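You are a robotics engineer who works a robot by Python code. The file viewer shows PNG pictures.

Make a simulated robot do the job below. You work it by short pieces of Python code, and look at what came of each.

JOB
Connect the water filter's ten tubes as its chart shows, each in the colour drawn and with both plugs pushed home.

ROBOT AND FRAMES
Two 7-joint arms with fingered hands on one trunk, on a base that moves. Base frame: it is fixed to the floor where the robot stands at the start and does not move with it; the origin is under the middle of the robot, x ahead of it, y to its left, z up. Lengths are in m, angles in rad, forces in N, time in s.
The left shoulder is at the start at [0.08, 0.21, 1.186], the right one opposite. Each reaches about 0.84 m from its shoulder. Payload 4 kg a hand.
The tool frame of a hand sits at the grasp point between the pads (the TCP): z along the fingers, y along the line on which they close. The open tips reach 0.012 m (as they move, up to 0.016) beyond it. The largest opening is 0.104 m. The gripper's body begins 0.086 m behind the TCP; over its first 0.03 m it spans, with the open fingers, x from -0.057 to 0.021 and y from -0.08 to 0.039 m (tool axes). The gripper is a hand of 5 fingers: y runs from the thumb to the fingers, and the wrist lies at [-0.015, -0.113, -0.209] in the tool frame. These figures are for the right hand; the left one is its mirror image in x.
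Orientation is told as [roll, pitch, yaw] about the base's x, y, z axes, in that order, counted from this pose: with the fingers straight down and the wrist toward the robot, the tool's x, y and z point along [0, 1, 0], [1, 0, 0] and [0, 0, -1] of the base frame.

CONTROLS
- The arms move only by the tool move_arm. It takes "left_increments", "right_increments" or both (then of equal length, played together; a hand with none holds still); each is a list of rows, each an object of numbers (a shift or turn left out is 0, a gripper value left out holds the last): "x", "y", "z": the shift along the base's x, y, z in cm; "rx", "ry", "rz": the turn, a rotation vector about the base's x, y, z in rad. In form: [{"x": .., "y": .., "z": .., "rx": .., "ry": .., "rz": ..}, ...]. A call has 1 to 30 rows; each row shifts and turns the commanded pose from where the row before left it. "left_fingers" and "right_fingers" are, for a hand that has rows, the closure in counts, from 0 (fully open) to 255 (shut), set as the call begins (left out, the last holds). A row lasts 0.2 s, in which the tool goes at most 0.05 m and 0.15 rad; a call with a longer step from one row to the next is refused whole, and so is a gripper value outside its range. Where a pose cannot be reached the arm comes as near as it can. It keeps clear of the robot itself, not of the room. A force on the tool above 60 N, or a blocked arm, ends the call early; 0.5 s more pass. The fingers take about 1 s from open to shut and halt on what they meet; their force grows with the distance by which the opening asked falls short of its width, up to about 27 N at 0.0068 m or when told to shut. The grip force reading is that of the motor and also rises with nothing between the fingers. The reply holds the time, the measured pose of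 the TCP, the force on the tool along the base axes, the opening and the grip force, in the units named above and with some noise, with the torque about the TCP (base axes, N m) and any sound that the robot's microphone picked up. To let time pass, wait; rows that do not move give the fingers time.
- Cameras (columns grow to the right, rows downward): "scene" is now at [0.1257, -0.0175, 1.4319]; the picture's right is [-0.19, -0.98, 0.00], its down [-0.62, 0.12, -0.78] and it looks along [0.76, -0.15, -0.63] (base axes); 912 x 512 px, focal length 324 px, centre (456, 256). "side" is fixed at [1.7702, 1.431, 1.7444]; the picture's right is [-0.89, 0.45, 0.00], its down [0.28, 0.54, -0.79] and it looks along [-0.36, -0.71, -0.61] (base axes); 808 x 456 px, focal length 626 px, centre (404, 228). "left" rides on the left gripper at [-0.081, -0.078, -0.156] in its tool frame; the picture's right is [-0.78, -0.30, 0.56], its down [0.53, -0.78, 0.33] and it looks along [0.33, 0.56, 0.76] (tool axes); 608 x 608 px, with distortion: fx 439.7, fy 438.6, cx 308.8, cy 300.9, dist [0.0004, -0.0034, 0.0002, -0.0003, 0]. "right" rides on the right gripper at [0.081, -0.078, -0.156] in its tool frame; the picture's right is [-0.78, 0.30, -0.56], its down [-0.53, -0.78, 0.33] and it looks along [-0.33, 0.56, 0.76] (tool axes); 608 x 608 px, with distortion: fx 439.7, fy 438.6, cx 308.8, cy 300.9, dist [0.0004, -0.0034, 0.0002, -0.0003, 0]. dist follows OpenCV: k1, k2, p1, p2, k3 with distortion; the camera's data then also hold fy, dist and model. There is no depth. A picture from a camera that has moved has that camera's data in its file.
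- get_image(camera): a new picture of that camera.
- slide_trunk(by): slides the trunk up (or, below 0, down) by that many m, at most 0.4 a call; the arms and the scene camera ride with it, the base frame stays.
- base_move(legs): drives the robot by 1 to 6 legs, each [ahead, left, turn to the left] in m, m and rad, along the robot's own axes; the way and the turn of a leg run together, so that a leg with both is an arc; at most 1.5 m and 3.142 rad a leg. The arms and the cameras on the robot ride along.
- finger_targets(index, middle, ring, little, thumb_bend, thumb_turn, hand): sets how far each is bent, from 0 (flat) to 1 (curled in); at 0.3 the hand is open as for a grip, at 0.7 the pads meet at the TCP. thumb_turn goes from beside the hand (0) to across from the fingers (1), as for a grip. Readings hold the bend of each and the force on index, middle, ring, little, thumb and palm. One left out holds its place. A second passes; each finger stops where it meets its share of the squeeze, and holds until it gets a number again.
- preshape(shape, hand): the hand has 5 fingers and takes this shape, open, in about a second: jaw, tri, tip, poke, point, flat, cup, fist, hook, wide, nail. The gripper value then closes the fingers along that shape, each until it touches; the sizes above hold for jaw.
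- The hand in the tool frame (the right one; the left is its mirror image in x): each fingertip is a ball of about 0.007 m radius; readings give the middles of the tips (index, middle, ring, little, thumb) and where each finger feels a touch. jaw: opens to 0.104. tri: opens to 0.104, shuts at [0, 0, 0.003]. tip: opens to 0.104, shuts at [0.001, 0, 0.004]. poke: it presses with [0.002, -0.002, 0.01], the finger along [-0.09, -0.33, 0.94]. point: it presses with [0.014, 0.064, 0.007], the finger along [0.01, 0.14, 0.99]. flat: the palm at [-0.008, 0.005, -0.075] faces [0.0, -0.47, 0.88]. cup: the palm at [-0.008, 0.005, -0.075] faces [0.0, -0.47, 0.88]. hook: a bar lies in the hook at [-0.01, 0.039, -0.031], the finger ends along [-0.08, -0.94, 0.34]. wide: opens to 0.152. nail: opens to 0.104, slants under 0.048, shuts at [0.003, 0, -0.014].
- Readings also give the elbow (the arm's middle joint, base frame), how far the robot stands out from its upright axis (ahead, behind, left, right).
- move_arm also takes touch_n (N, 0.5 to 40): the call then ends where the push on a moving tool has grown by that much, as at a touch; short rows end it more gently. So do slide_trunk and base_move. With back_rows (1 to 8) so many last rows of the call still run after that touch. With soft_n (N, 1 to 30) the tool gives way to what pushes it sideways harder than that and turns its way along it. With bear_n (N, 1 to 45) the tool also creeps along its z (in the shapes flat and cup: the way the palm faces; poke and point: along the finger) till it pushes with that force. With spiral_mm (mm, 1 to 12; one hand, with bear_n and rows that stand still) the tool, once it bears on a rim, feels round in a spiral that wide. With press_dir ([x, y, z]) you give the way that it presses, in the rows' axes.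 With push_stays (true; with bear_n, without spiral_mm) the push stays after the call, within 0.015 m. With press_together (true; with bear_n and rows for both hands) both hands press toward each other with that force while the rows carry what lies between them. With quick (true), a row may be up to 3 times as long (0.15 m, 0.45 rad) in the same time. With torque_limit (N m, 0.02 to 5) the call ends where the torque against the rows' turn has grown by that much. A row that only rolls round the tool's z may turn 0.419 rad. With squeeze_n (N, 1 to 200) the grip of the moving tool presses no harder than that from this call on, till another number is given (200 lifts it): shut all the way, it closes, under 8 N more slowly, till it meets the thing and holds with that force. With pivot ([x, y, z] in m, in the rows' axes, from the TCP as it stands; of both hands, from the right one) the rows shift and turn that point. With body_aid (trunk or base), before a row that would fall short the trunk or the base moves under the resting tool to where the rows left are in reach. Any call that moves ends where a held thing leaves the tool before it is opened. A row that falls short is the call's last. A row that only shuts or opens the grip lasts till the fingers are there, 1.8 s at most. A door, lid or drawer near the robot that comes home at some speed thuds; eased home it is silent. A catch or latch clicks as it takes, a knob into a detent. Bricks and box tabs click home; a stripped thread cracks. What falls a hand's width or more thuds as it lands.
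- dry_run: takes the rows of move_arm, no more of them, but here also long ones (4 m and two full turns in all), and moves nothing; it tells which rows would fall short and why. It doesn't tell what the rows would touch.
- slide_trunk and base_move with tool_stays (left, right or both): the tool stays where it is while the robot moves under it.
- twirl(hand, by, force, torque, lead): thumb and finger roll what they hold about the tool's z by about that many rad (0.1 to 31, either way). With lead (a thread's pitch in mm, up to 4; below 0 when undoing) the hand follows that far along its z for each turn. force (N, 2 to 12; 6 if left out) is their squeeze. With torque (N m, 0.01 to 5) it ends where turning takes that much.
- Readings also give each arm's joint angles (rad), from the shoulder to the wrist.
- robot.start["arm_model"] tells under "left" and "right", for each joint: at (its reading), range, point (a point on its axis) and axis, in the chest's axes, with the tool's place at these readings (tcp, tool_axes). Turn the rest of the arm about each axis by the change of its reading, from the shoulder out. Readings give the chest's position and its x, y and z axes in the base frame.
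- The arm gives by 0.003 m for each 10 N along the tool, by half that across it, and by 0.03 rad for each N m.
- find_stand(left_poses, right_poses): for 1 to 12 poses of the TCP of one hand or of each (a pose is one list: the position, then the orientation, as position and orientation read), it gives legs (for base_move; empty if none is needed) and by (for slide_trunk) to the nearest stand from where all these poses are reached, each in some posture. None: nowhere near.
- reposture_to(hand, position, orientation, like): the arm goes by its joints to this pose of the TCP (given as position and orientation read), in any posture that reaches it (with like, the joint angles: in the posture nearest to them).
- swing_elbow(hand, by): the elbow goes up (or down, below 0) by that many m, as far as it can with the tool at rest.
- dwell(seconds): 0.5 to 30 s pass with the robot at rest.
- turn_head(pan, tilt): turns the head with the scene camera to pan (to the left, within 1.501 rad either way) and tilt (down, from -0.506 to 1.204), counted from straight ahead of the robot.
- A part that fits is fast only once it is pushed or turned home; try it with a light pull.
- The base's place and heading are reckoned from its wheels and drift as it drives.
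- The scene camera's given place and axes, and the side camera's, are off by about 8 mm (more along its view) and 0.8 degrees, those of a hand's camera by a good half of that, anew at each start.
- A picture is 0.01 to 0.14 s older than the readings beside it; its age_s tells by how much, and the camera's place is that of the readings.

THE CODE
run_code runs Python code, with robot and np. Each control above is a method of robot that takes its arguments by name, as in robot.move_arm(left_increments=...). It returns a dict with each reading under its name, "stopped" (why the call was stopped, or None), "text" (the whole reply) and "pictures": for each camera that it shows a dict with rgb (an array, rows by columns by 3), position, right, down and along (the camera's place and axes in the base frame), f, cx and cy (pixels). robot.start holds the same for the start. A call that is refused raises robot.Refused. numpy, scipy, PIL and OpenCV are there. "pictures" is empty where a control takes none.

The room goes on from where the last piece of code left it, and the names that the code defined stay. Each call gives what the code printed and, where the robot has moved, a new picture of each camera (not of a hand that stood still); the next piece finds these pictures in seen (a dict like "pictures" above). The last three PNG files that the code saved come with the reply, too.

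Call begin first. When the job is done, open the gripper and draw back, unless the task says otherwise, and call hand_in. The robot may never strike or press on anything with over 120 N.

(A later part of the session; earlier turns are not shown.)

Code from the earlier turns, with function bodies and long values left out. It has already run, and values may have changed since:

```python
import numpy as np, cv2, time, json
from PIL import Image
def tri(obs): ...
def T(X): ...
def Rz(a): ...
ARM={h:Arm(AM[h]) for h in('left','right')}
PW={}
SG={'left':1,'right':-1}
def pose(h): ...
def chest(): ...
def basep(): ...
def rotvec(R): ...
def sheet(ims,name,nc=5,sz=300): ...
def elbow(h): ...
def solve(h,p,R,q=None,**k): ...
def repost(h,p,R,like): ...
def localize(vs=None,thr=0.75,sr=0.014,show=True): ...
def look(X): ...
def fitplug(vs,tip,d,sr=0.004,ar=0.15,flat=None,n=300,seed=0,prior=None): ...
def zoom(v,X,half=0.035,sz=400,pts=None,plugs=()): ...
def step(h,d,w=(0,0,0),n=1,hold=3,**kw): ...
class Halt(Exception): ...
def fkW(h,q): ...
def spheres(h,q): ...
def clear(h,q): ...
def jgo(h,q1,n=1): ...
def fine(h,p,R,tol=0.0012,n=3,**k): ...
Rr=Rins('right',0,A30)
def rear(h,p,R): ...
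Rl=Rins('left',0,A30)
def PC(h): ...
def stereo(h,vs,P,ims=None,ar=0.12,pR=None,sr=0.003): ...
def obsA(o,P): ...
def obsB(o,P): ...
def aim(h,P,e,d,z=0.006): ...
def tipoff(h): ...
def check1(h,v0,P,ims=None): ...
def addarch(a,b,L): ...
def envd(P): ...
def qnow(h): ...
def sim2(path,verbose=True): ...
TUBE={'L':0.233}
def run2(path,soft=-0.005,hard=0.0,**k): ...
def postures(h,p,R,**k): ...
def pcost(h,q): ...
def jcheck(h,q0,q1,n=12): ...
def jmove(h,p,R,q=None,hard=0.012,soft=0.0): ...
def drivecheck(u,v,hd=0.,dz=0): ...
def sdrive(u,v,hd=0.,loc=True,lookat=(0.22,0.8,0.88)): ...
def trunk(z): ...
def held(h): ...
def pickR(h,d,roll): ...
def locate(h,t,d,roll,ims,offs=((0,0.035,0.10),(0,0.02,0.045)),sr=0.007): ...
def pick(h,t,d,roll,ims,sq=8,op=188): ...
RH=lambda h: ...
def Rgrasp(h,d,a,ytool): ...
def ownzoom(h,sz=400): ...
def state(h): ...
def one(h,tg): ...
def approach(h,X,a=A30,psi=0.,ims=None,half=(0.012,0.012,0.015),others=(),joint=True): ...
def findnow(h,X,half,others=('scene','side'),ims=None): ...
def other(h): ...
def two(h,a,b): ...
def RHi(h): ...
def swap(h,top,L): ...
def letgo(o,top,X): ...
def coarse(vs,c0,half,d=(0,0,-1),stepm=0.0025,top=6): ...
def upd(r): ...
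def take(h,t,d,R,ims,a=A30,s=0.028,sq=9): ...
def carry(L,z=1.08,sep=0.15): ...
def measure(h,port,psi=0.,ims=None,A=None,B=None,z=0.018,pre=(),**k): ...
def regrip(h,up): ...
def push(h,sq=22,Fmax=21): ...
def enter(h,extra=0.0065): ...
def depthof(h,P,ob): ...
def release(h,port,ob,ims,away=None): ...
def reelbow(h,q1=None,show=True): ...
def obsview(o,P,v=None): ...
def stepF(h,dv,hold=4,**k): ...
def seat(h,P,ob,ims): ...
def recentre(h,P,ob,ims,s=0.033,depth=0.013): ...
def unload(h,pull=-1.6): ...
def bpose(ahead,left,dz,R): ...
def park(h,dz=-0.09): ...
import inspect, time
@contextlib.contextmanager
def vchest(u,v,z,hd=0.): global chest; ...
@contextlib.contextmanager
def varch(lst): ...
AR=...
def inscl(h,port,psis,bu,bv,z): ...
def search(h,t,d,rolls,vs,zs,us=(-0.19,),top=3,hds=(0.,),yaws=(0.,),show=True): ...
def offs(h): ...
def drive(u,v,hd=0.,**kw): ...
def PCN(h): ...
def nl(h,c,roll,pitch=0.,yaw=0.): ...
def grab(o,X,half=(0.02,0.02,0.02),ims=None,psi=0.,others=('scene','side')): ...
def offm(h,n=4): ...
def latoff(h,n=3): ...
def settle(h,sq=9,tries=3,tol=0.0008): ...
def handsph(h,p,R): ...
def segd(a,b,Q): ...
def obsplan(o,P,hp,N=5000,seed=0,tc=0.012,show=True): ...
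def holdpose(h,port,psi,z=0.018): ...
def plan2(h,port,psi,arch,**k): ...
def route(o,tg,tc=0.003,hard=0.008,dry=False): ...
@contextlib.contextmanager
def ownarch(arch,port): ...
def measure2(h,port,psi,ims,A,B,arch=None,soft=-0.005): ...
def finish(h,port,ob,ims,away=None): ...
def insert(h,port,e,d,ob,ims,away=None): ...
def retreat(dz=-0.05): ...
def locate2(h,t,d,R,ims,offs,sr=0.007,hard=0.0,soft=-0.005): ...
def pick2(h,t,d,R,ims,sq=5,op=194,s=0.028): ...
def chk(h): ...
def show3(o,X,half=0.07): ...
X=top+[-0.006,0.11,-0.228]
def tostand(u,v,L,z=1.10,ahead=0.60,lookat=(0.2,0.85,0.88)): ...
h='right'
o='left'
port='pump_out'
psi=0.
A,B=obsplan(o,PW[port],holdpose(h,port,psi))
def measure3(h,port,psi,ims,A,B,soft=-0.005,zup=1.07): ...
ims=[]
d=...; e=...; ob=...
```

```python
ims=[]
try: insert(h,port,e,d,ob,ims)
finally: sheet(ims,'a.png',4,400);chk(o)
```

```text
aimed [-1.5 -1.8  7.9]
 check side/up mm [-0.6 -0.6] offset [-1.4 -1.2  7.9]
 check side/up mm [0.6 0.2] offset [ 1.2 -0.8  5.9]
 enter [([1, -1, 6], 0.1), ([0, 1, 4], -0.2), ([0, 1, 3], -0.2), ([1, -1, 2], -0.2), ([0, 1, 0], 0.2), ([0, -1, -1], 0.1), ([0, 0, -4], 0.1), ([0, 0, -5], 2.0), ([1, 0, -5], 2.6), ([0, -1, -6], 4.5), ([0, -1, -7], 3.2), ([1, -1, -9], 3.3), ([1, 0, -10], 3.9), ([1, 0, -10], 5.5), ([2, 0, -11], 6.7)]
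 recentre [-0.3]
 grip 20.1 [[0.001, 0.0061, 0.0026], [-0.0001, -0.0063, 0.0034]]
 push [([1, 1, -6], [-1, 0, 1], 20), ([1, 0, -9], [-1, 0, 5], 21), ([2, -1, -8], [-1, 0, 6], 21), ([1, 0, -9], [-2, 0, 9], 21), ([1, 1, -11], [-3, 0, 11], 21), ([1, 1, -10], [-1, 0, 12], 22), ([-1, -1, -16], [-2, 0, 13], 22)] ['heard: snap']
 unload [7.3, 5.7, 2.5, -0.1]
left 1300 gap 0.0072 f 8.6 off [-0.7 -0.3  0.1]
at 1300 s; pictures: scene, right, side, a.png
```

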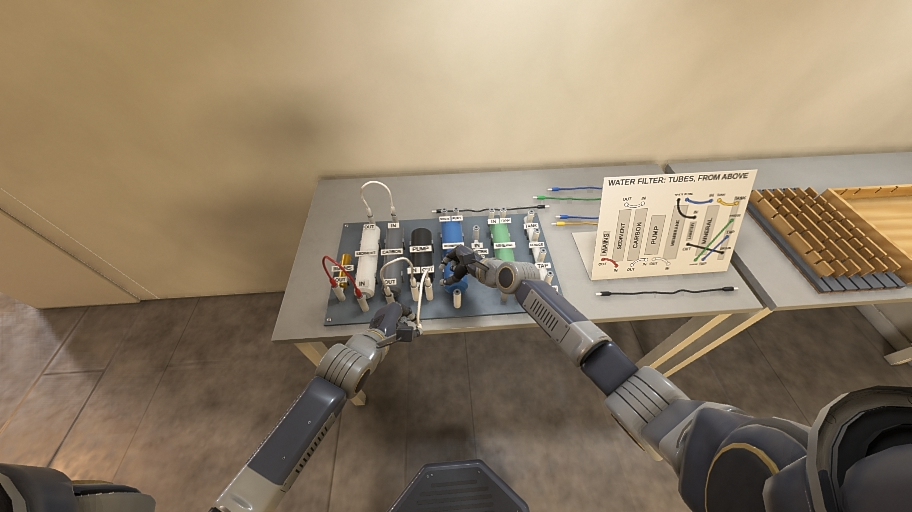

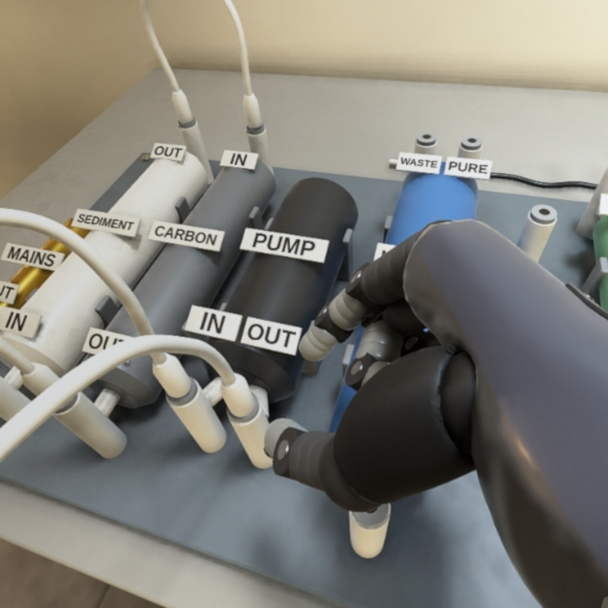

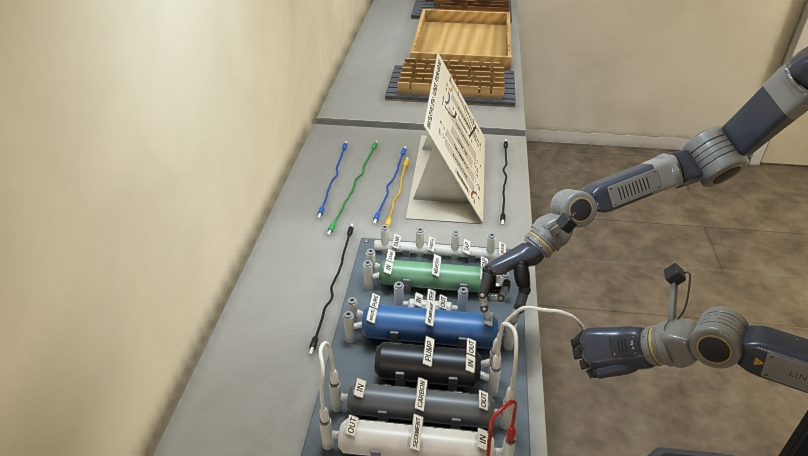

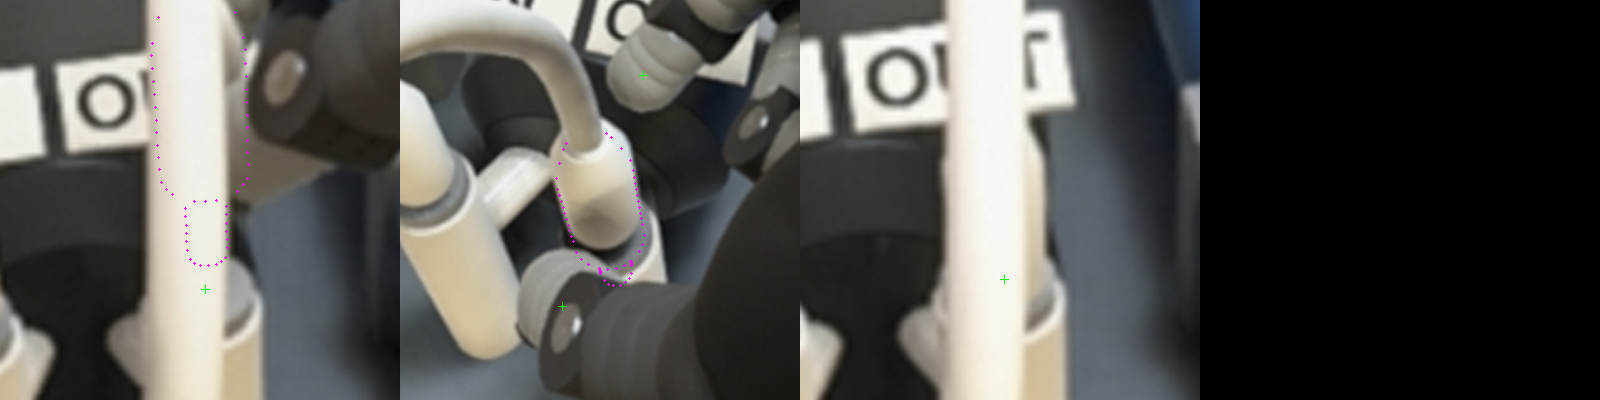

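```python
src=inspect.getsource(obsplan).replace("            if sp>TUBE['L']-0.05 or sp<0.085: continue\n","            if sp>TUBE['L']-0.05 or sp<0.085: continue\n            pp=(p-P)[:2]\n            if abs(np.cross(np.r_[pp,0],np.r_[w[:2],0])[2])/np.linalg.norm(w[:2])<0.028: continue\n")
import linecache
def redefine(src,name):
    fn='<%s%d>'%(name,len(linecache.cache));linecache.cache[fn]=(len(src),None,src.splitlines(True),fn);exec(compile(src,fn,'exec'),globals())
redefine(src,'obsplan')
p,R=pose('right');run2([one('right',(p+[0,-0.14,0.07],Rr))])
h='left';o='right';port='mem_in'
drive(-0.50,0.79,0,tool_stays='both');look((0.2,0.85,0.88));localize()
for psi in(0.5,0.7,0.9):
    with ownarch(AR['white'],port):
        for z in(0.018,-0.014):
            q,e=solve(h,*holdpose(h,port,psi,z),qnow(h),it=60);print(psi,z,round(e,4),clear(h,q).round(3),q.round(2))
psi=0.75;A,B=plan2(h,port,psi,AR['white'])
sim2([one(h,holdpose(h,port,psi,0.05))]);print(pose(h)[0],qnow(h).round(2))
```

```text
loc 11 [0.0007 0.0017 0.0006] med px 0.06 out 0
0.5 0.018 0.0093 [0.132 0.048 0.418 0.574 0.013] [ 1.82 -0.55 -1.57  1.38 -0.24 -0.6   0.35]
0.5 -0.014 0.0132 [0.102 0.02  0.413 0.578 0.024] [ 1.82 -0.5  -1.57  1.29 -0.22 -0.5   0.37]
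0.7 0.018 0.0 [0.132 0.048 0.41  0.572 0.015] [ 1.81 -0.59 -1.6   1.34 -0.62 -0.57  0.8 ]
0.7 -0.014 0.0035 [0.1   0.019 0.404 0.575 0.02 ] [ 1.82 -0.57 -1.57  1.24 -0.65 -0.46  0.85]
0.9 0.018 0.0 [0.132 0.05  0.402 0.578 0.016] [ 1.78 -0.64 -1.61  1.29 -1.04 -0.59  1.3 ]
0.9 -0.014 0.0004 [0.1   0.018 0.395 0.578 0.02 ] [ 1.82 -0.64 -1.57  1.18 -1.14 -0.5   1.39]
obs 250 angle 0.78 [(array([ 0.037, -0.045,  0.069]), np.float64(1.28), np.float64(-1.23)), (array([-0.052, -0.073,  0.045]), np.float64(1.24), np.float64(-0.46))]
ik 0.0001 arms 0.029 tab/filt/chart/wall/tubes [0.14  0.072 0.415 0.573 0.056] span 0.000
[-0.0522  0.9534  0.9293] [ 1.72  0.62 -2.19  1.67  0.47 -0.42  0.83]
at 1306 s; pictures: scene, right, side
```

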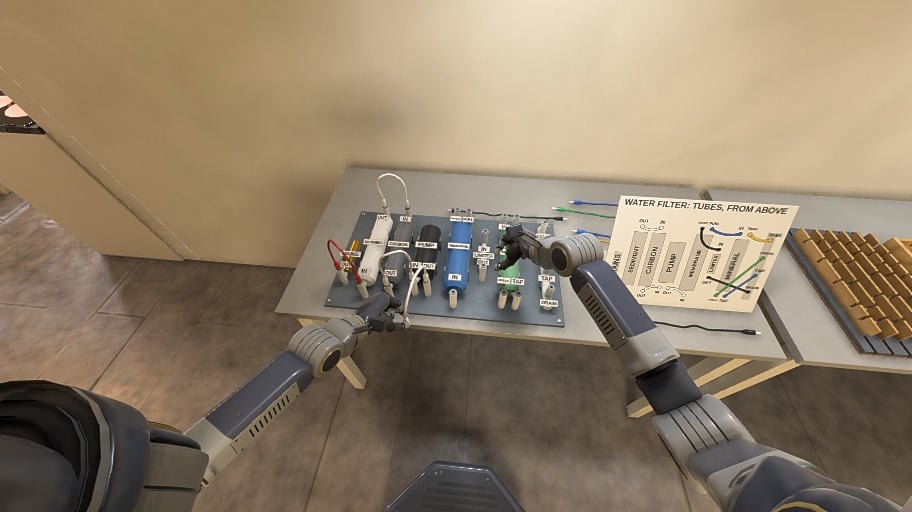

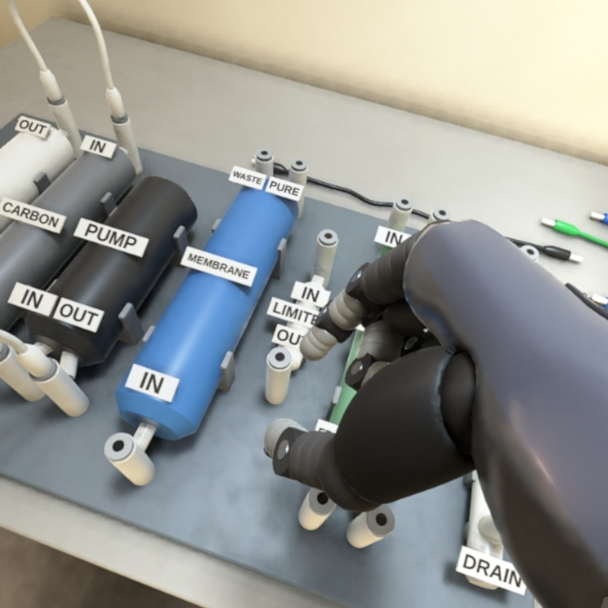

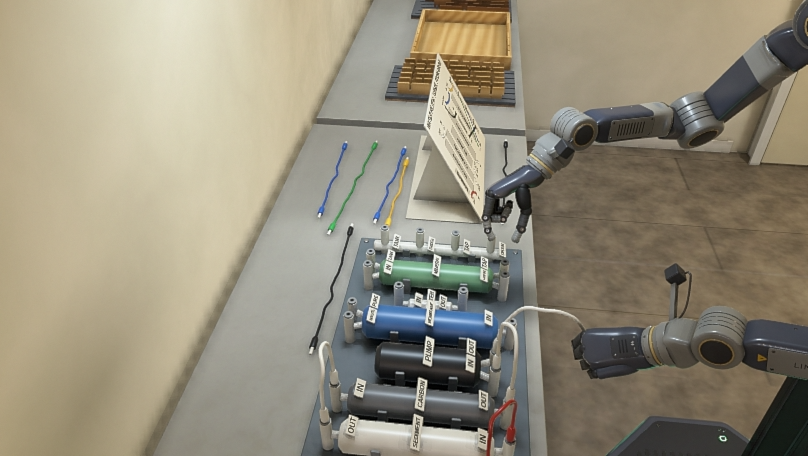

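```python
reelbow(h);chk(h)
hp=holdpose(h,port,psi,0.05)
run2([one(h,(hp[0]+[-0.05,0.0,0.0],hp[1]))],ds=0.02,dr=0.08);reelbow(h);chk(h)
ims=[]
try: P,e,d,oa,ob=measure2(h,port,psi,ims,A,B,AR['white'])
finally:
    if ims: sheet(ims,'a.png',2,400)
    chk(h);print(qnow(h).round(2))
```

```text
reelbow left [ 1.72  0.62 -2.19  1.67  0.47 -0.42  0.83] -> [ 1.5   0.82 -2.25  1.67  0.12 -0.35  1.44]
left 1308 gap 0.0072 f 8.6 off [ 0.  -0.2  0.3]
Traceback (most recent call last):
  File "code139", line 3, in <module>
    run2([one(h,(hp[0]+[-0.05,0.0,0.0],hp[1]))],ds=0.02,dr=0.08);reelbow(h);chk(h)
                                                                 ~~~~~~~^^^
  File "code80", line 10, in reelbow
    if dev>0.03 or md<0.005 or mc[:4].min()<0.005: raise Halt('reelbow dev %.3f arms %.3f %s'%(dev,md,mc.round(3)))
                                                   ^^^^^^^^^^^^^^^^^^^^^^^^^^^^^^^^^^^^^^^^^^^^^^^^^^^^^^^^^^^^^^^^
Halt: reelbow dev 0.046 arms 0.050 [0.136 0.074 0.434 0.624 0.092]
at 1310 s; pictures: scene, left, side
```

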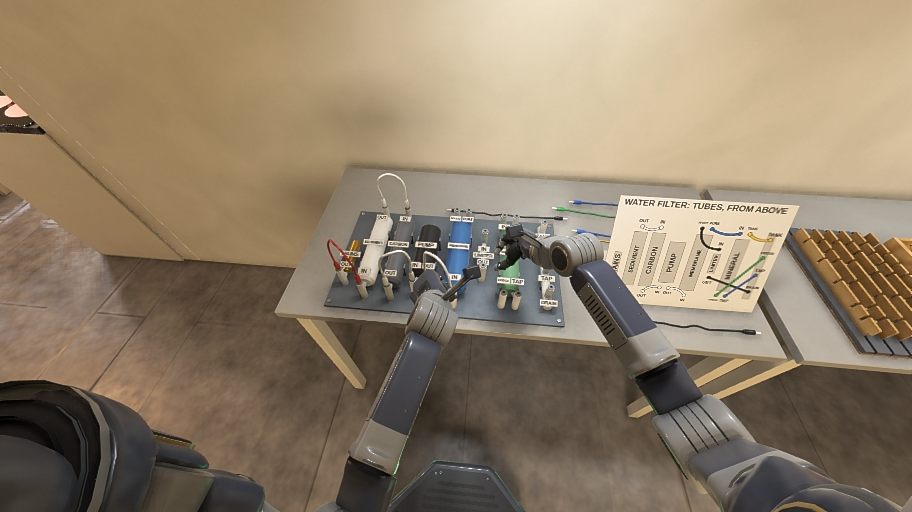

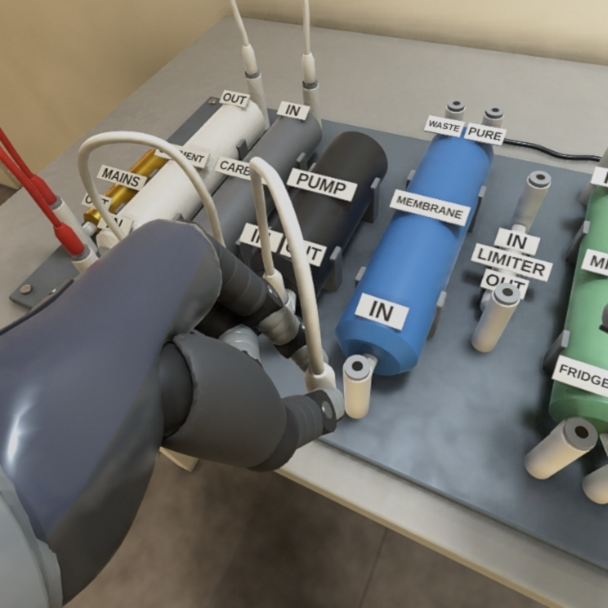

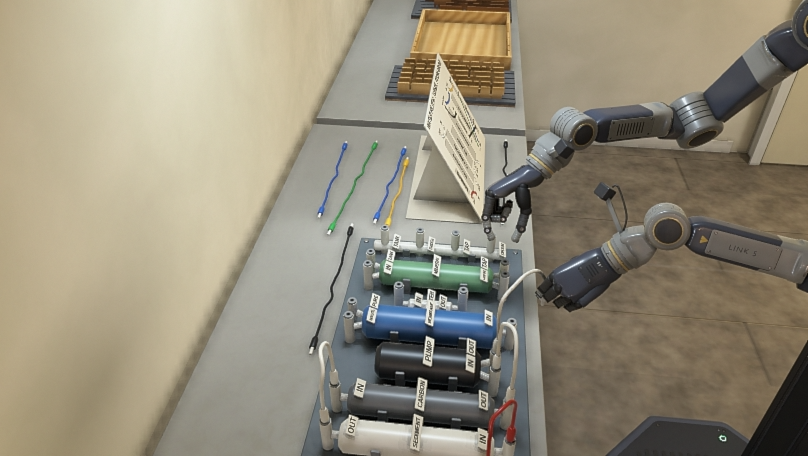

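```python
def selfmotion(h,p,R,q0,n=60,ds=0.06):
    c,C=chest();pc_=C.T@(p-c);Rc=C.T@R;A=ARM[h];out={}
    for sg in(1,-1):
        q=q0.copy();prev=None;L=[]
        for k in range(n):
            x,Rk,P,Ax=A.fk(q);J=np.vstack([np.cross(Ax,x-P).T,0.25*Ax.T]);N=np.linalg.svd(J)[2][-1]
            N=N*(sg*np.sign(N[2] if abs(N[2])>0.05 else N[0]) if prev is None else np.sign(N@prev));prev=N
            q,e=A.ik(pc_,Rc,q+ds*N,it=6,margin=0.0)
            if e>0.001 or np.minimum(q-A.lim[:,0],A.lim[:,1]-q).min()<0.06: break
            L.append(q.copy())
        out[sg]=L
    return out
def reelbow(h,q1=None,show=True):
    p,R=pose(h);q0=qnow(h);o=other(h);so=spheres(o,qnow(o));best=(pcost(h,q0)-0.01,[])
    c0=clear(h,q0)
    for sg,L in selfmotion(h,p,R,q0).items():
        for k,q in enumerate(L):
            s=spheres(h,q);c=clear(h,q);md=(np.linalg.norm(s[0][:,None]-so[0][None],axis=2)-s[1][:,None]-so[1][None]).min()
            if md<0.01 or c[:4].min()<min(0.01,c0[:4].min()-0.001) or c[4]<min(0.0,c0[4]-0.001): break
            f=pcost(h,q)-0.008*np.sum((q-q0)**2)
            if f<best[0]: best=(f,L[:k+1])
    L=best[1]
    for q in L[6::7]+L[-1:]:
        if np.abs(q-qnow(h)).max()<0.03: continue
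        r=repost(h,p,R,q)
        if r['stopped']: raise Halt(r['stopped'])
    if show: print('reelbow',h,q0.round(2),'->',qnow(h).round(2))
reelbow(h);chk(h);print(elbow(h),chest()[0])
```

```text
reelbow left [ 1.48 -0.25 -1.75  1.6  -0.64 -0.89  1.32] -> [ 1.48 -0.25 -1.75  1.6  -0.64 -0.89  1.32]
left 1310 gap 0.0072 f 8.6 off [-0.2  0.2  0.1]
[-0.4461  0.9305  1.0971] [-0.4945  0.791   1.3867]
at 1310 s; pictures: none, as the robot has not moved
```

```python
print(ARM[h].lim.round(2).T)
p,R=pose(h)
for sg,L in selfmotion(h,p,R,qnow(h)).items():
    print(sg,len(L))
    for q in L[::6]:
        print('  ',q.round(2),round(pcost(h,q),2),fkW(h,q)[2][3].round(2),clear(h,q).round(3)[4])
for z in(0.05,-0.014):
    for q in postures(h,*holdpose(h,port,psi,z))[::2]: print(z,q.round(2),round(pcost(h,q),2))
```

```text
[[-1.87 -1.15 -2.57  0.03 -2.86 -2.01 -3.  ]
 [ 1.87  2.16  2.57  2.57  2.86  2.01  3.  ]]
1 60
   [ 1.44 -0.38 -1.58  1.59 -0.68 -0.81  1.18] 2.09 [-0.45  0.89  1.11] 0.092
   [ 1.45 -0.46 -1.51  1.59 -0.69 -0.76  1.1 ] 2.54 [-0.45  0.87  1.12] 0.092
   [ 1.45 -0.46 -1.51  1.59 -0.69 -0.76  1.1 ] 2.54 [-0.45  0.87  1.12] 0.092
   [ 1.45 -0.46 -1.51  1.59 -0.69 -0.76  1.1 ] 2.54 [-0.45  0.87  1.12] 0.092
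   [ 1.45 -0.46 -1.51  1.59 -0.69 -0.76  1.1 ] 2.54 [-0.45  0.87  1.12] 0.092
   [ 1.45 -0.46 -1.51  1.59 -0.69 -0.76  1.1 ] 2.54 [-0.45  0.87  1.12] 0.092
   [ 1.45 -0.46 -1.51  1.59 -0.69 -0.76  1.1 ] 2.54 [-0.45  0.87  1.12] 0.092
   [ 1.45 -0.46 -1.51  1.59 -0.69 -0.76  1.1 ] 2.54 [-0.45  0.87  1.12] 0.092
   [ 1.45 -0.46 -1.51  1.59 -0.69 -0.76  1.1 ] 2.54 [-0.45  0.87  1.12] 0.092
   [ 1.45 -0.46 -1.51  1.59 -0.69 -0.76  1.1 ] 2.54 [-0.45  0.87  1.12] 0.092
-1 60
   [ 1.44 -0.37 -1.6   1.59 -0.68 -0.82  1.19] 2.01 [-0.45  0.9   1.11] 0.092
   [ 1.44 -0.42 -1.55  1.59 -0.69 -0.79  1.14] 2.28 [-0.45  0.88  1.11] 0.092
   [ 1.44 -0.42 -1.55  1.59 -0.69 -0.79  1.14] 2.28 [-0.45  0.88  1.11] 0.092
   [ 1.44 -0.42 -1.55  1.59 -0.69 -0.79  1.14] 2.28 [-0.45  0.88  1.11] 0.092
   [ 1.44 -0.42 -1.55  1.59 -0.69 -0.79  1.14] 2.28 [-0.45  0.88  1.11] 0.092
   [ 1.44 -0.42 -1.55  1.59 -0.69 -0.79  1.14] 2.28 [-0.45  0.88  1.11] 0.092
   [ 1.44 -0.42 -1.55  1.59 -0.69 -0.79  1.14] 2.28 [-0.45  0.88  1.11] 0.092
   [ 1.44 -0.42 -1.55  1.59 -0.69 -0.79  1.14] 2.28 [-0.45  0.88  1.11] 0.092
   [ 1.44 -0.42 -1.55  1.59 -0.69 -0.79  1.14] 2.28 [-0.45  0.88  1.11] 0.092
   [ 1.44 -0.42 -1.55  1.59 -0.69 -0.79  1.14] 2.28 [-0.45  0.88  1.11] 0.092
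0.05 [ 0.45  0.43 -1.22  1.43 -0.29 -1.1   1.84] 0.04
0.05 [ 0.51  0.87 -1.78  1.43  0.01 -1.16  2.31] 0.04
-0.014 [ 0.43  0.43 -1.28  1.23 -0.37 -0.94  2.  ] 0.1
-0.014 [ 0.44  0.81 -1.84  1.23 -0.07 -1.02  2.45] 0.1
at 1310 s; pictures: none, as the robot has not moved
```

```python
def selfmotion(h,p,R,q0,n=70,ds=0.06):
    c,C=chest();pc_=C.T@(p-c);Rc=C.T@R;A=ARM[h];out={}
    def JE(q):
        x,Rk,P,Ax=A.fk(q);return np.vstack([np.cross(Ax,x-P).T,0.25*Ax.T]),np.r_[pc_-x,0.25*rotvec(Rc@Rk.T)]
    N0=np.linalg.svd(JE(q0)[0])[2][-1]
    for sg in(1,-1):
        q=q0.copy();prev=sg*N0;L=[]
        for k in range(n):
            N=np.linalg.svd(JE(q)[0])[2][-1];N=N*np.sign(N@prev);prev=N;q=q+ds*N
            for i in range(3):
                J,e=JE(q);q=q+np.linalg.lstsq(J,e,rcond=1e-3)[0]
            if np.linalg.norm(JE(q)[1])>0.001 or np.minimum(q-A.lim[:,0],A.lim[:,1]-q).min()<0.06: break
            L.append(q.copy())
        out[sg]=L
    return out
reelbow(h);chk(h);print(elbow(h))
ims=[]
if qnow(h)[1]>0.2:
  try: P,e,d,oa,ob=measure2(h,port,psi,ims,A,B,AR['white'])
  finally:
    if ims: sheet(ims,'a.png',2,400)
    chk(h);print(qnow(h).round(2))
```

```text
reelbow left [ 1.48 -0.25 -1.75  1.6  -0.64 -0.89  1.32] -> [ 1.52 -0.21 -1.83  1.59 -0.63 -0.92  1.36]
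left 1311 gap 0.0064 f 8.5 off [-1.1  1.9 -0.4]
[-0.4402  0.9456  1.0928]
at 1311 s; pictures: scene, side
```

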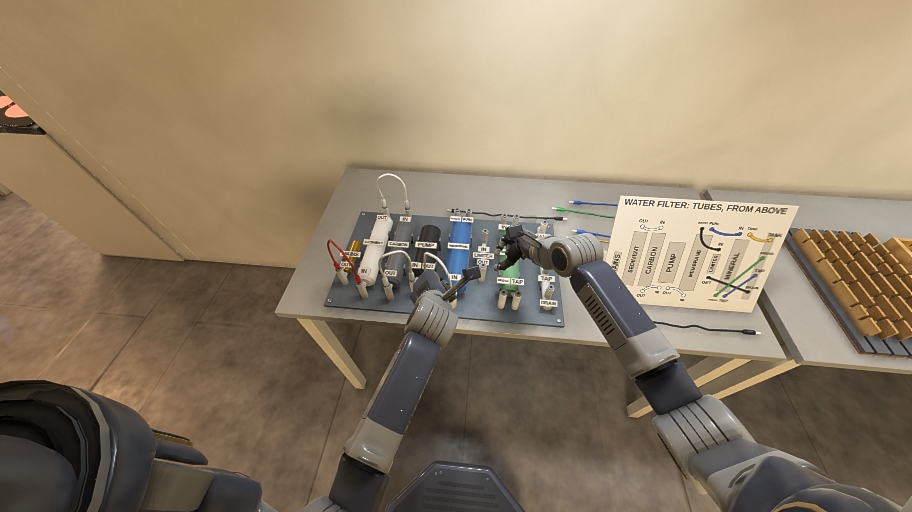

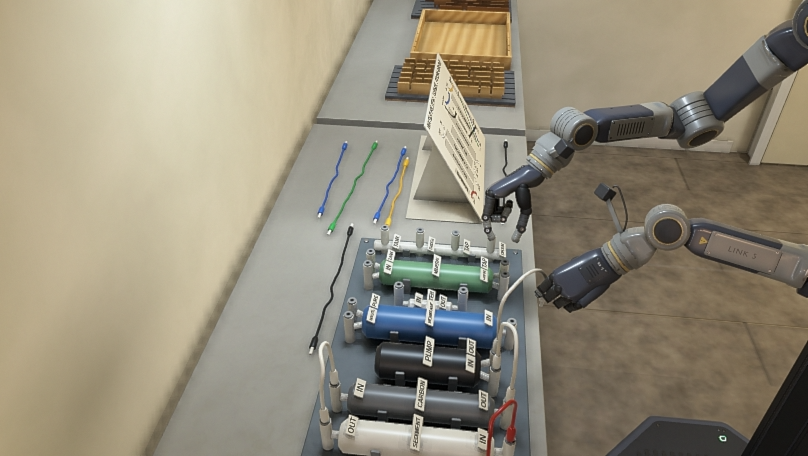

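```python
p,R=pose(h)
for sg,L in selfmotion(h,p,R,qnow(h)).items():
    print(sg,len(L))
    for q in L[::4]+L[-1:]:
        print('  ',q.round(2),round(pcost(h,q),2),fkW(h,q)[2][3].round(2),clear(h,q).round(3)[4])
print(fkW(h,qnow(h))[2].round(2))
```

```text
1 8
   [ 1.56 -0.2  -1.88  1.58 -0.62 -0.92  1.37] 1.26 [-0.44  0.95  1.09] 0.092
   [ 1.69 -0.15 -2.06  1.58 -0.6  -0.95  1.43] 1.28 [-0.43  0.96  1.09] 0.092
   [ 1.8  -0.12 -2.2   1.58 -0.59 -0.96  1.46] 1.54 [-0.43  0.97  1.09] 0.092
-1 33
   [ 1.52 -0.24 -1.79  1.58 -0.63 -0.89  1.33] 1.38 [-0.44  0.93  1.09] 0.092
   [ 1.46 -0.34 -1.64  1.58 -0.67 -0.83  1.22] 1.89 [-0.45  0.9   1.1 ] 0.092
   [ 1.46 -0.47 -1.51  1.58 -0.69 -0.75  1.08] 2.62 [-0.45  0.87  1.12] 0.092
   [ 1.49 -0.6  -1.41  1.58 -0.71 -0.67  0.93] 3.49 [-0.45  0.83  1.14] 0.092
   [ 1.53 -0.72 -1.32  1.58 -0.7  -0.59  0.77] 4.4 [-0.45  0.8   1.16] 0.092
   [ 1.58 -0.83 -1.24  1.58 -0.66 -0.51  0.59] 5.33 [-0.44  0.77  1.19] 0.092
   [ 1.63 -0.93 -1.17  1.58 -0.61 -0.45  0.41] 6.28 [-0.42  0.75  1.21] 0.092
   [ 1.67 -1.01 -1.1   1.58 -0.53 -0.4   0.22] 7.19 [-0.41  0.74  1.24] 0.092
   [ 1.72 -1.08 -1.04  1.58 -0.43 -0.36  0.03] 8.02 [-0.4   0.73  1.26] 0.092
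   [ 1.72 -1.08 -1.04  1.58 -0.43 -0.36  0.03] 8.02 [-0.4   0.73  1.26] 0.092
[[-0.42  1.    1.46]
 [-0.42  1.    1.39]
 [-0.42  0.98  1.3 ]
 [-0.44  0.94  1.09]
 [-0.35  0.92  1.12]
 [-0.16  0.86  1.13]
 [-0.1   0.87  1.09]]
at 1311 s; pictures: none, as the robot has not moved
```

```python
p,R=pose(h);qs=postures(h,p,R);q1=min(qs,key=lambda q:pcost(h,q));q0=qnow(h);print(q1.round(2))
anchor=PW['pump_out']+[0,0,0.03]
for s_ in np.linspace(0,1,7):
    x,Rk,_=fkW(h,q0+(q1-q0)*s_);print((x-p).round(3),round(np.linalg.norm(rotvec(Rk@R.T)),2),round(np.linalg.norm(rear(h,x,Rk)-anchor),3),clear(h,q0+(q1-q0)*s_).round(3))
mc,md,X_=jcheck(h,q0,q1)
if mc.min()>0.03 and md>0.02:
    jgo(h,q1,n=3);fine(h,p,R);chk(h);print(qnow(h).round(2))
```

```text
[ 0.71  0.41 -1.57  1.58 -0.34 -1.18  1.94]
[-0.002 -0.     0.002] 0.0 0.133 [0.166 0.089 0.434 0.626 0.093]
[-0.02   0.001 -0.018] 0.04 0.136 [0.149 0.079 0.439 0.643 0.103]
[-0.031  0.006 -0.03 ] 0.06 0.137 [0.137 0.075 0.444 0.653 0.106]
[-0.033  0.012 -0.035] 0.07 0.135 [0.133 0.073 0.448 0.655 0.105]
[-0.027  0.014 -0.031] 0.06 0.131 [0.137 0.073 0.448 0.65  0.099]
[-0.016  0.011 -0.019] 0.04 0.127 [0.149 0.076 0.444 0.639 0.093]
[-0.  0.  0.] 0.0 0.131 [0.164 0.087 0.433 0.624 0.092]
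left 1317 gap 0.0065 f 8.7 off [0.4 0.7 0.1]
[ 0.72  0.33 -1.51  1.59 -0.38 -1.16  1.87]
at 1317 s; pictures: scene, side
```

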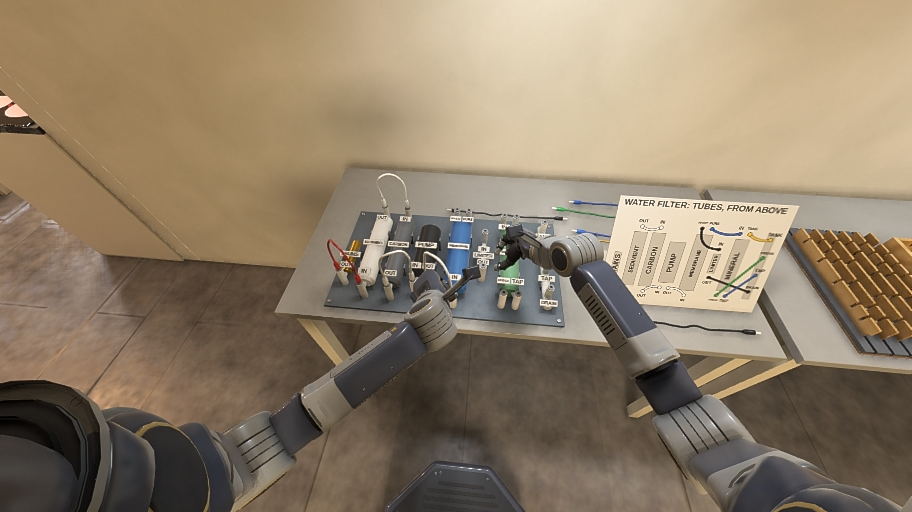

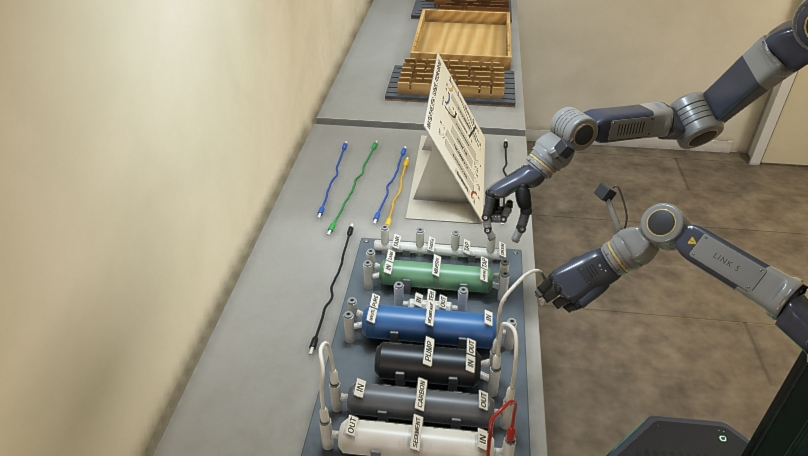

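```python
ims=[]
try: P,e,d,oa,ob=measure2(h,port,psi,ims,A,B,AR['white'])
finally:
    if ims: sheet(ims,'a.png',2,400)
    chk(h);print(qnow(h).round(2))
```

```text
stereo tip-port [-2.5 -2.9 17. ] kin [ 1.6  1.7 18.1] d [-0.011 -0.047 -0.999] 0.3
left 1323 gap 0.0065 f 8.6 off [-0.2  0.4 -0.2]
[ 0.48  0.48 -1.34  1.34 -0.28 -1.04  1.96]
at 1323 s; pictures: scene, right, left, side, a.png
```

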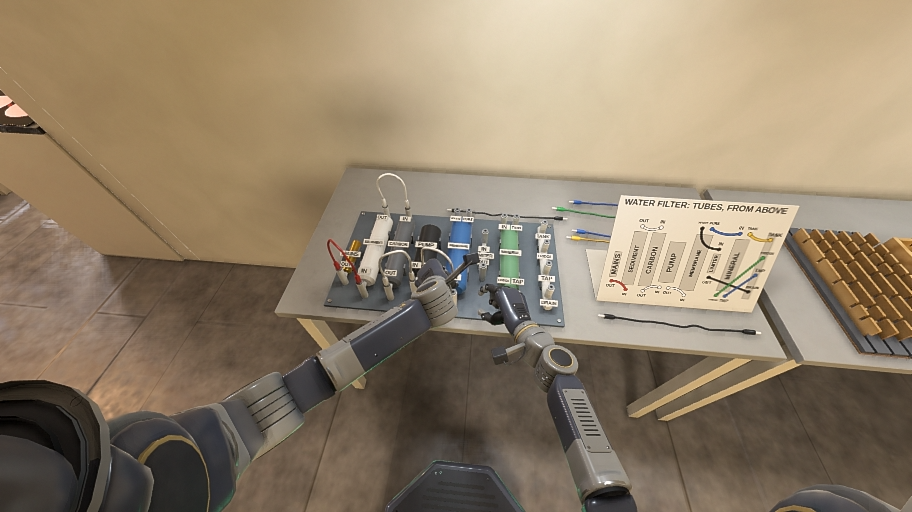

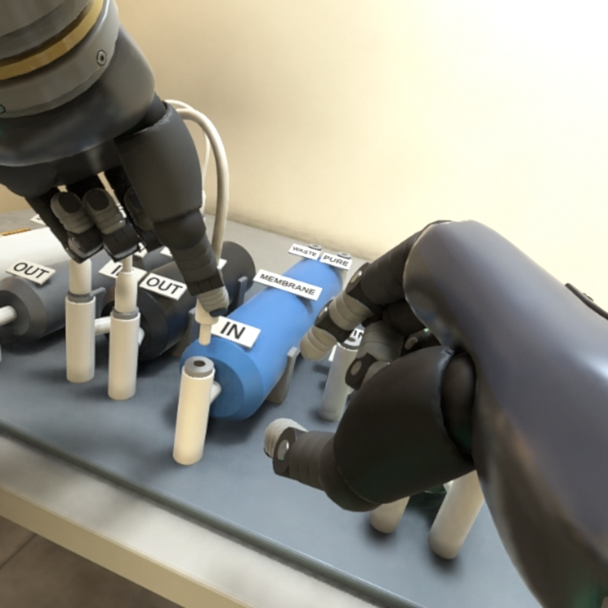

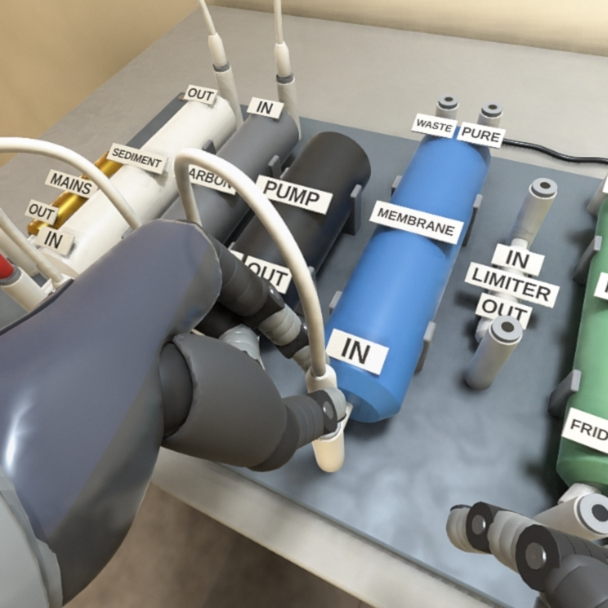

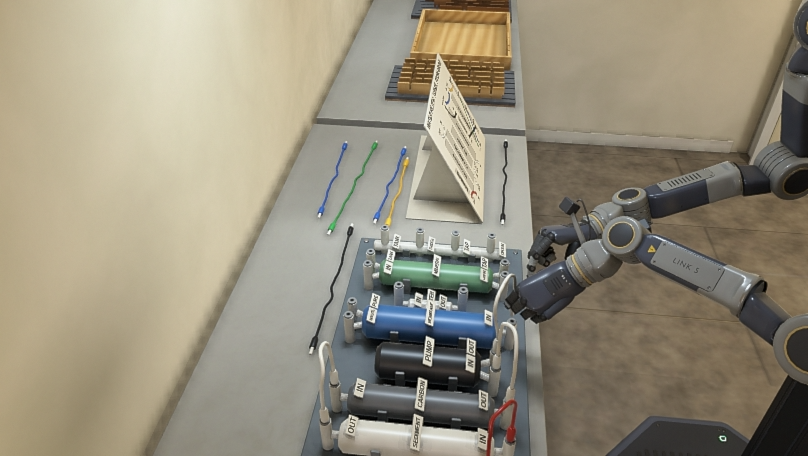

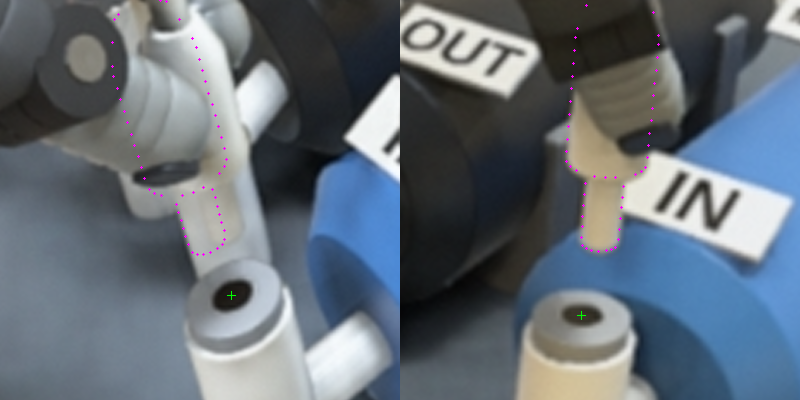

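```python
im=zoom(oa,P+[0,0,0.02],half=0.022,sz=800);g=im.astype(np.float32);g=np.clip((g-120)*2.0,0,255).astype(np.uint8)
Ma=oa['_M'].copy();im2=zoom(ob,P+[0,0,0.02],half=0.022,sz=800);Mb=ob['_M'].copy()
Image.fromarray(np.hstack([g,im2])).save('a.png')
```

```text
at 1323 s; pictures: a.png
```

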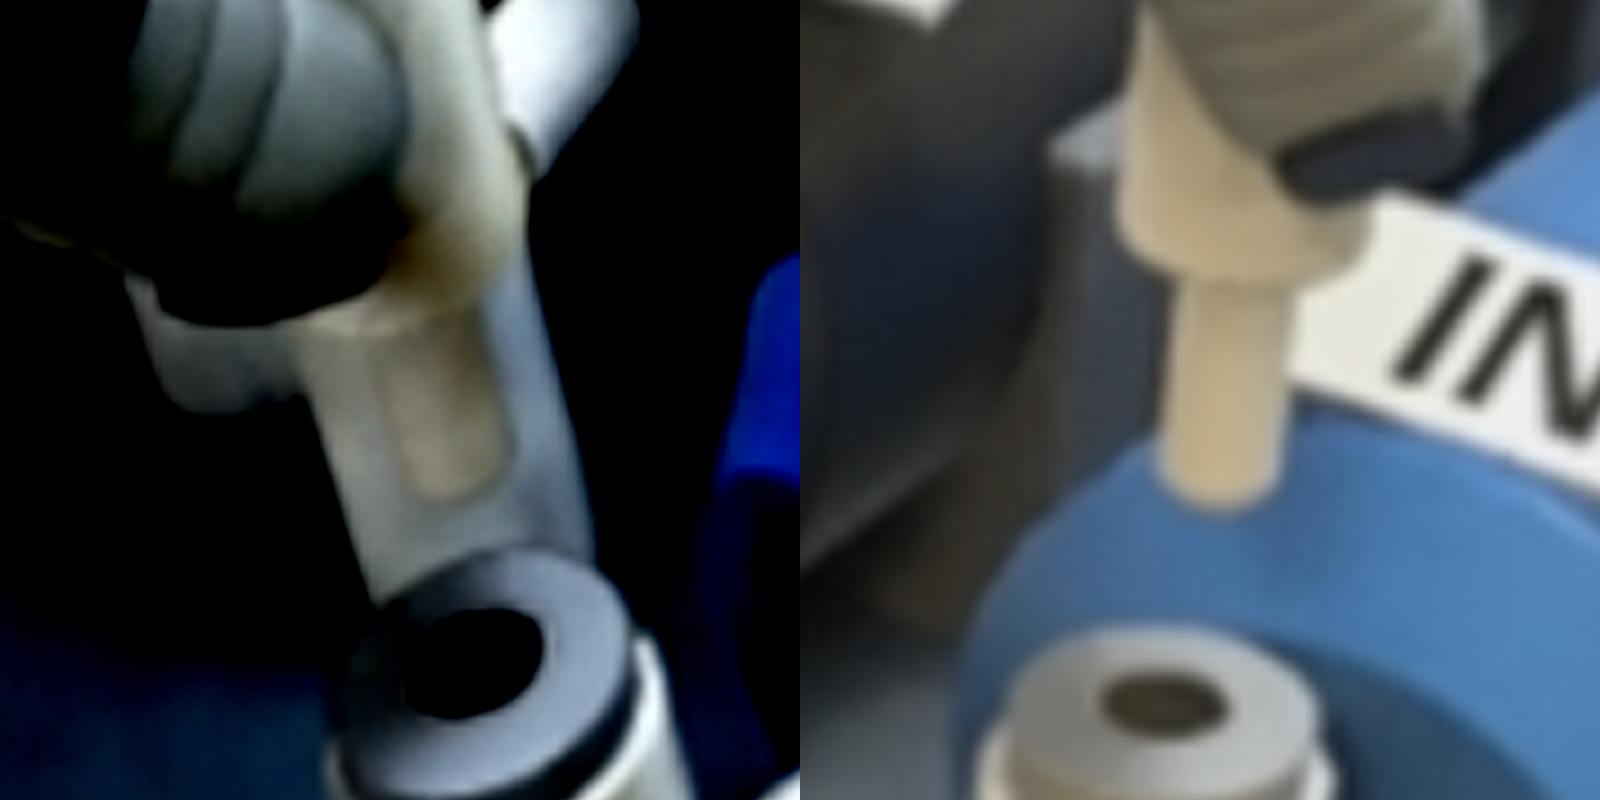

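```python
def unM(M,x,y): return (x-M[0,2])/M[0,0],(y-M[1,2])/M[1,1]
T_,res_=tri([(oa,*unM(Ma,457,462)),(ob,*unM(Mb,420,478))]);print(((T_-P)*1000).round(1),res_)
c_=pose(h)[0]+pose(h)[1]@PC(h)
t2,d2,s=fitplug([oa,ob],T_,(0,0,-1),sr=0.0006,ar=0.12,n=300,prior=lambda tt,dd:0.03*np.sum((tt-T_)**2)/1e-6+0.001*(np.linalg.norm(dd-[0,0,-1])/0.04)**2);print(((t2-P)*1000).round(1),d2,s)
ims=[zoom(v,P+[0,0,0.025],half=0.034,plugs=[(t2,d2)],pts=[P]) for v in(oa,ob)]
try:
    if max(res_)<0.0012 and np.arccos(-d2[2])<0.2: insert(h,port,t2-P,d2,ob,ims)
finally: sheet(ims,'a.png',5,320)
```

```text
[ 1.8 -0.9 14.5] [0.0, 0.0]
[ 1.9 -0.8 14.1] [-0.0299 -0.0397 -0.9988] 0.31123939255569366
 aimed [ 0.2 -0.2  5.7]
 check side/up mm [-0.2 -0.6] offset [ 0.1 -0.1  5.7]
 enter [([0, 1, 3], -0.1), ([0, 1, 3], -0.1), ([0, 0, 2], -0.4), ([0, 2, 0], 0.4), ([-2, -1, 1], 2.7)]
Traceback (most recent call last):
  File "code147", line 7, in <module>
    if max(res_)<0.0012 and np.arccos(-d2[2])<0.2: insert(h,port,t2-P,d2,ob,ims)
                                                   ~~~~~~^^^^^^^^^^^^^^^^^^^^^^^
  File "code124", line 14, in insert
    aim(h,PW[port],e,d);finish(h,port,ob,ims,away)
                        ~~~~~~^^^^^^^^^^^^^^^^^^^^
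  File "code124", line 10, in finish
    ims.append(peek(h,other(h),P,ob));step(h,(0,0,0.007),n=3);raise Halt('on the rim')
                                                              ^^^^^^^^^^^^^^^^^^^^^^^^
Halt: on the rim
at 1332 s; pictures: scene, left, side, a.png
```

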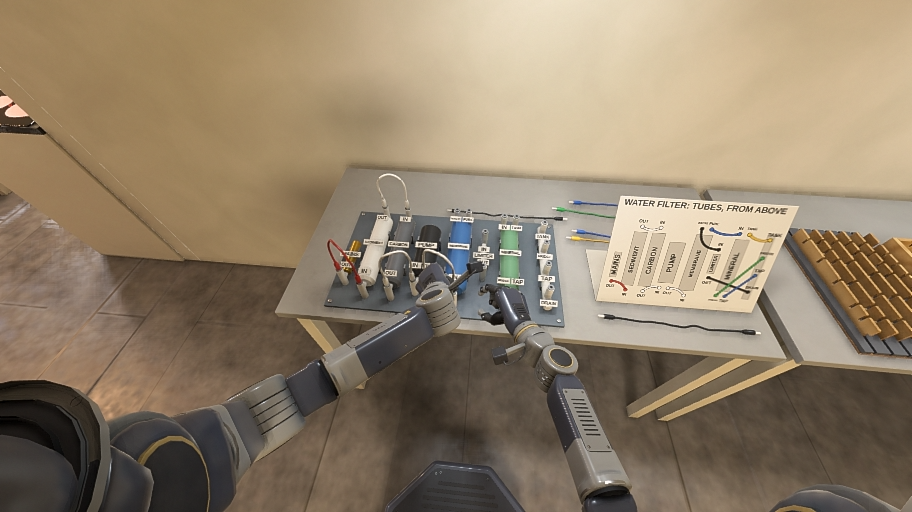

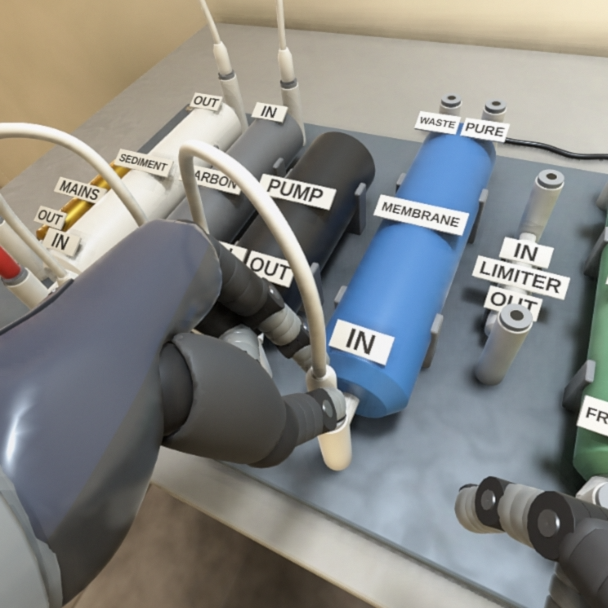

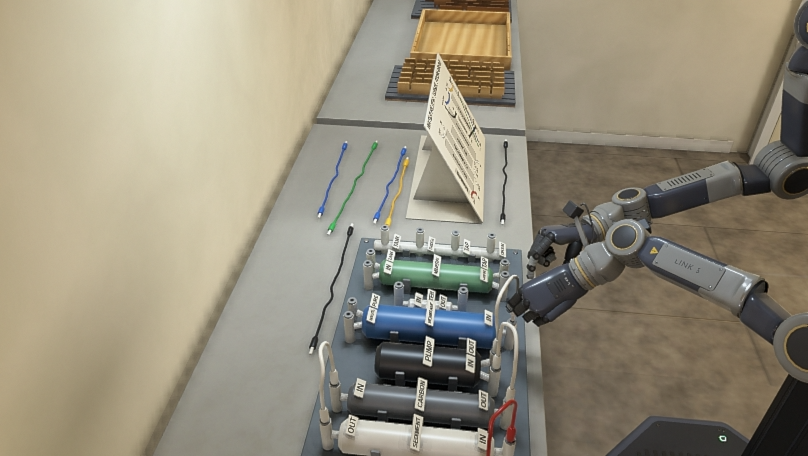

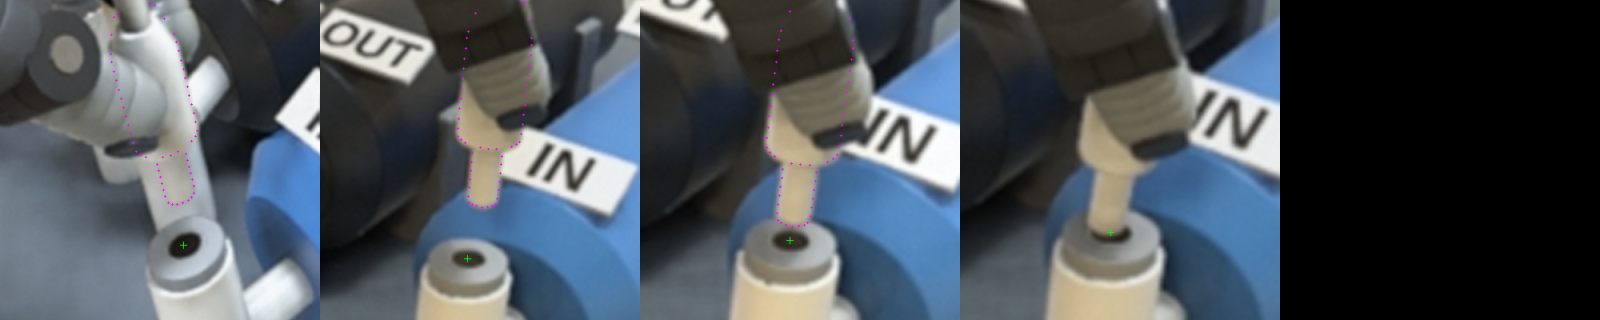

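```python
print((tipoff(h)*1000).round(1));chk(h)
ob=obsview(o,P)
A2=(A[0]+[0.025,-0.015,0.0],Rz(0.25)@A[1])
with ownarch(AR['white'],port):
    route(o,A2);oa=obsview(o,P)
print(oa['position']-P,ob['position']-P,oa.get('pshift'),ob.get('pshift'))
im=zoom(oa,P+[0,0,0.014],half=0.022,sz=800,pts=[P]);Ma=oa['_M'].copy();im2=zoom(ob,P+[0,0,0.014],half=0.022,sz=800,pts=[P]);Mb=ob['_M'].copy()
Image.fromarray(np.hstack([im,im2])).save('a.png')
e,d=stereo(h,[oa,ob],P,None,ar=0.12,sr=0.004)
```

```text
[-2.1  0.9  6. ]
left 1332 gap 0.0046 f 8.9 off [-0.2  0.6  0.1]
Traceback (most recent call last):
  File "code148", line 5, in <module>
    route(o,A2);oa=obsview(o,P)
    ~~~~~^^^^^^
  File "code122", line 15, in route
    if best is None or best[0]<min(tc,c0)-0.01: raise Halt('no route %s'%(None if best is None else round(best[0],3)))
                                                ^^^^^^^^^^^^^^^^^^^^^^^^^^^^^^^^^^^^^^^^^^^^^^^^^^^^^^^^^^^^^^^^^^^^^^
Halt: no route None
at 1332 s; pictures: none, as the robot has not moved
```

```python
print(qnow(o).round(2))
with ownarch(AR['white'],port):
    for sd in range(1,6):
        A2,B2=obsplan(o,P,pose(h),seed=sd)
        try: print(route(o,A2,dry=True)[0]);break
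        except Halt as ex: print(ex)
    route(o,A2);oa=obsview(o,P)
print(oa['position']-P,ob['position']-P,oa.get('pshift'),ob.get('pshift'))
im=zoom(oa,P+[0,0,0.014],half=0.022,sz=800,pts=[P]);Ma=oa['_M'].copy();im2=zoom(ob,P+[0,0,0.014],half=0.022,sz=800,pts=[P]);Mb=ob['_M'].copy()
Image.fromarray(np.hstack([im,im2])).save('a.png')
e,d=stereo(h,[oa,ob],P,None,ar=0.12,sr=0.004)
```

```text
[ 0.46 -0.04 -0.64  1.27  1.76 -0.34 -1.4 ]
obs 250 angle 0.77 [(array([ 0.034, -0.136,  0.053]), np.float64(1.37), np.float64(-1.45)), (array([ 0.015, -0.074,  0.047]), np.float64(1.16), np.float64(-0.67))]
0.10093254006373159
[-0.0298 -0.2337  0.2052] [-0.2078 -0.1044  0.1534] [0.     0.0002 0.    ] [-0.0001 -0.0004  0.    ]
stereo tip-port [-0.1  2.3  4.7] kin [-2.4  1.8 10.5] d [ 0.001  0.04  -0.999] 0.32
at 1334 s; pictures: scene, right, side, a.png
```

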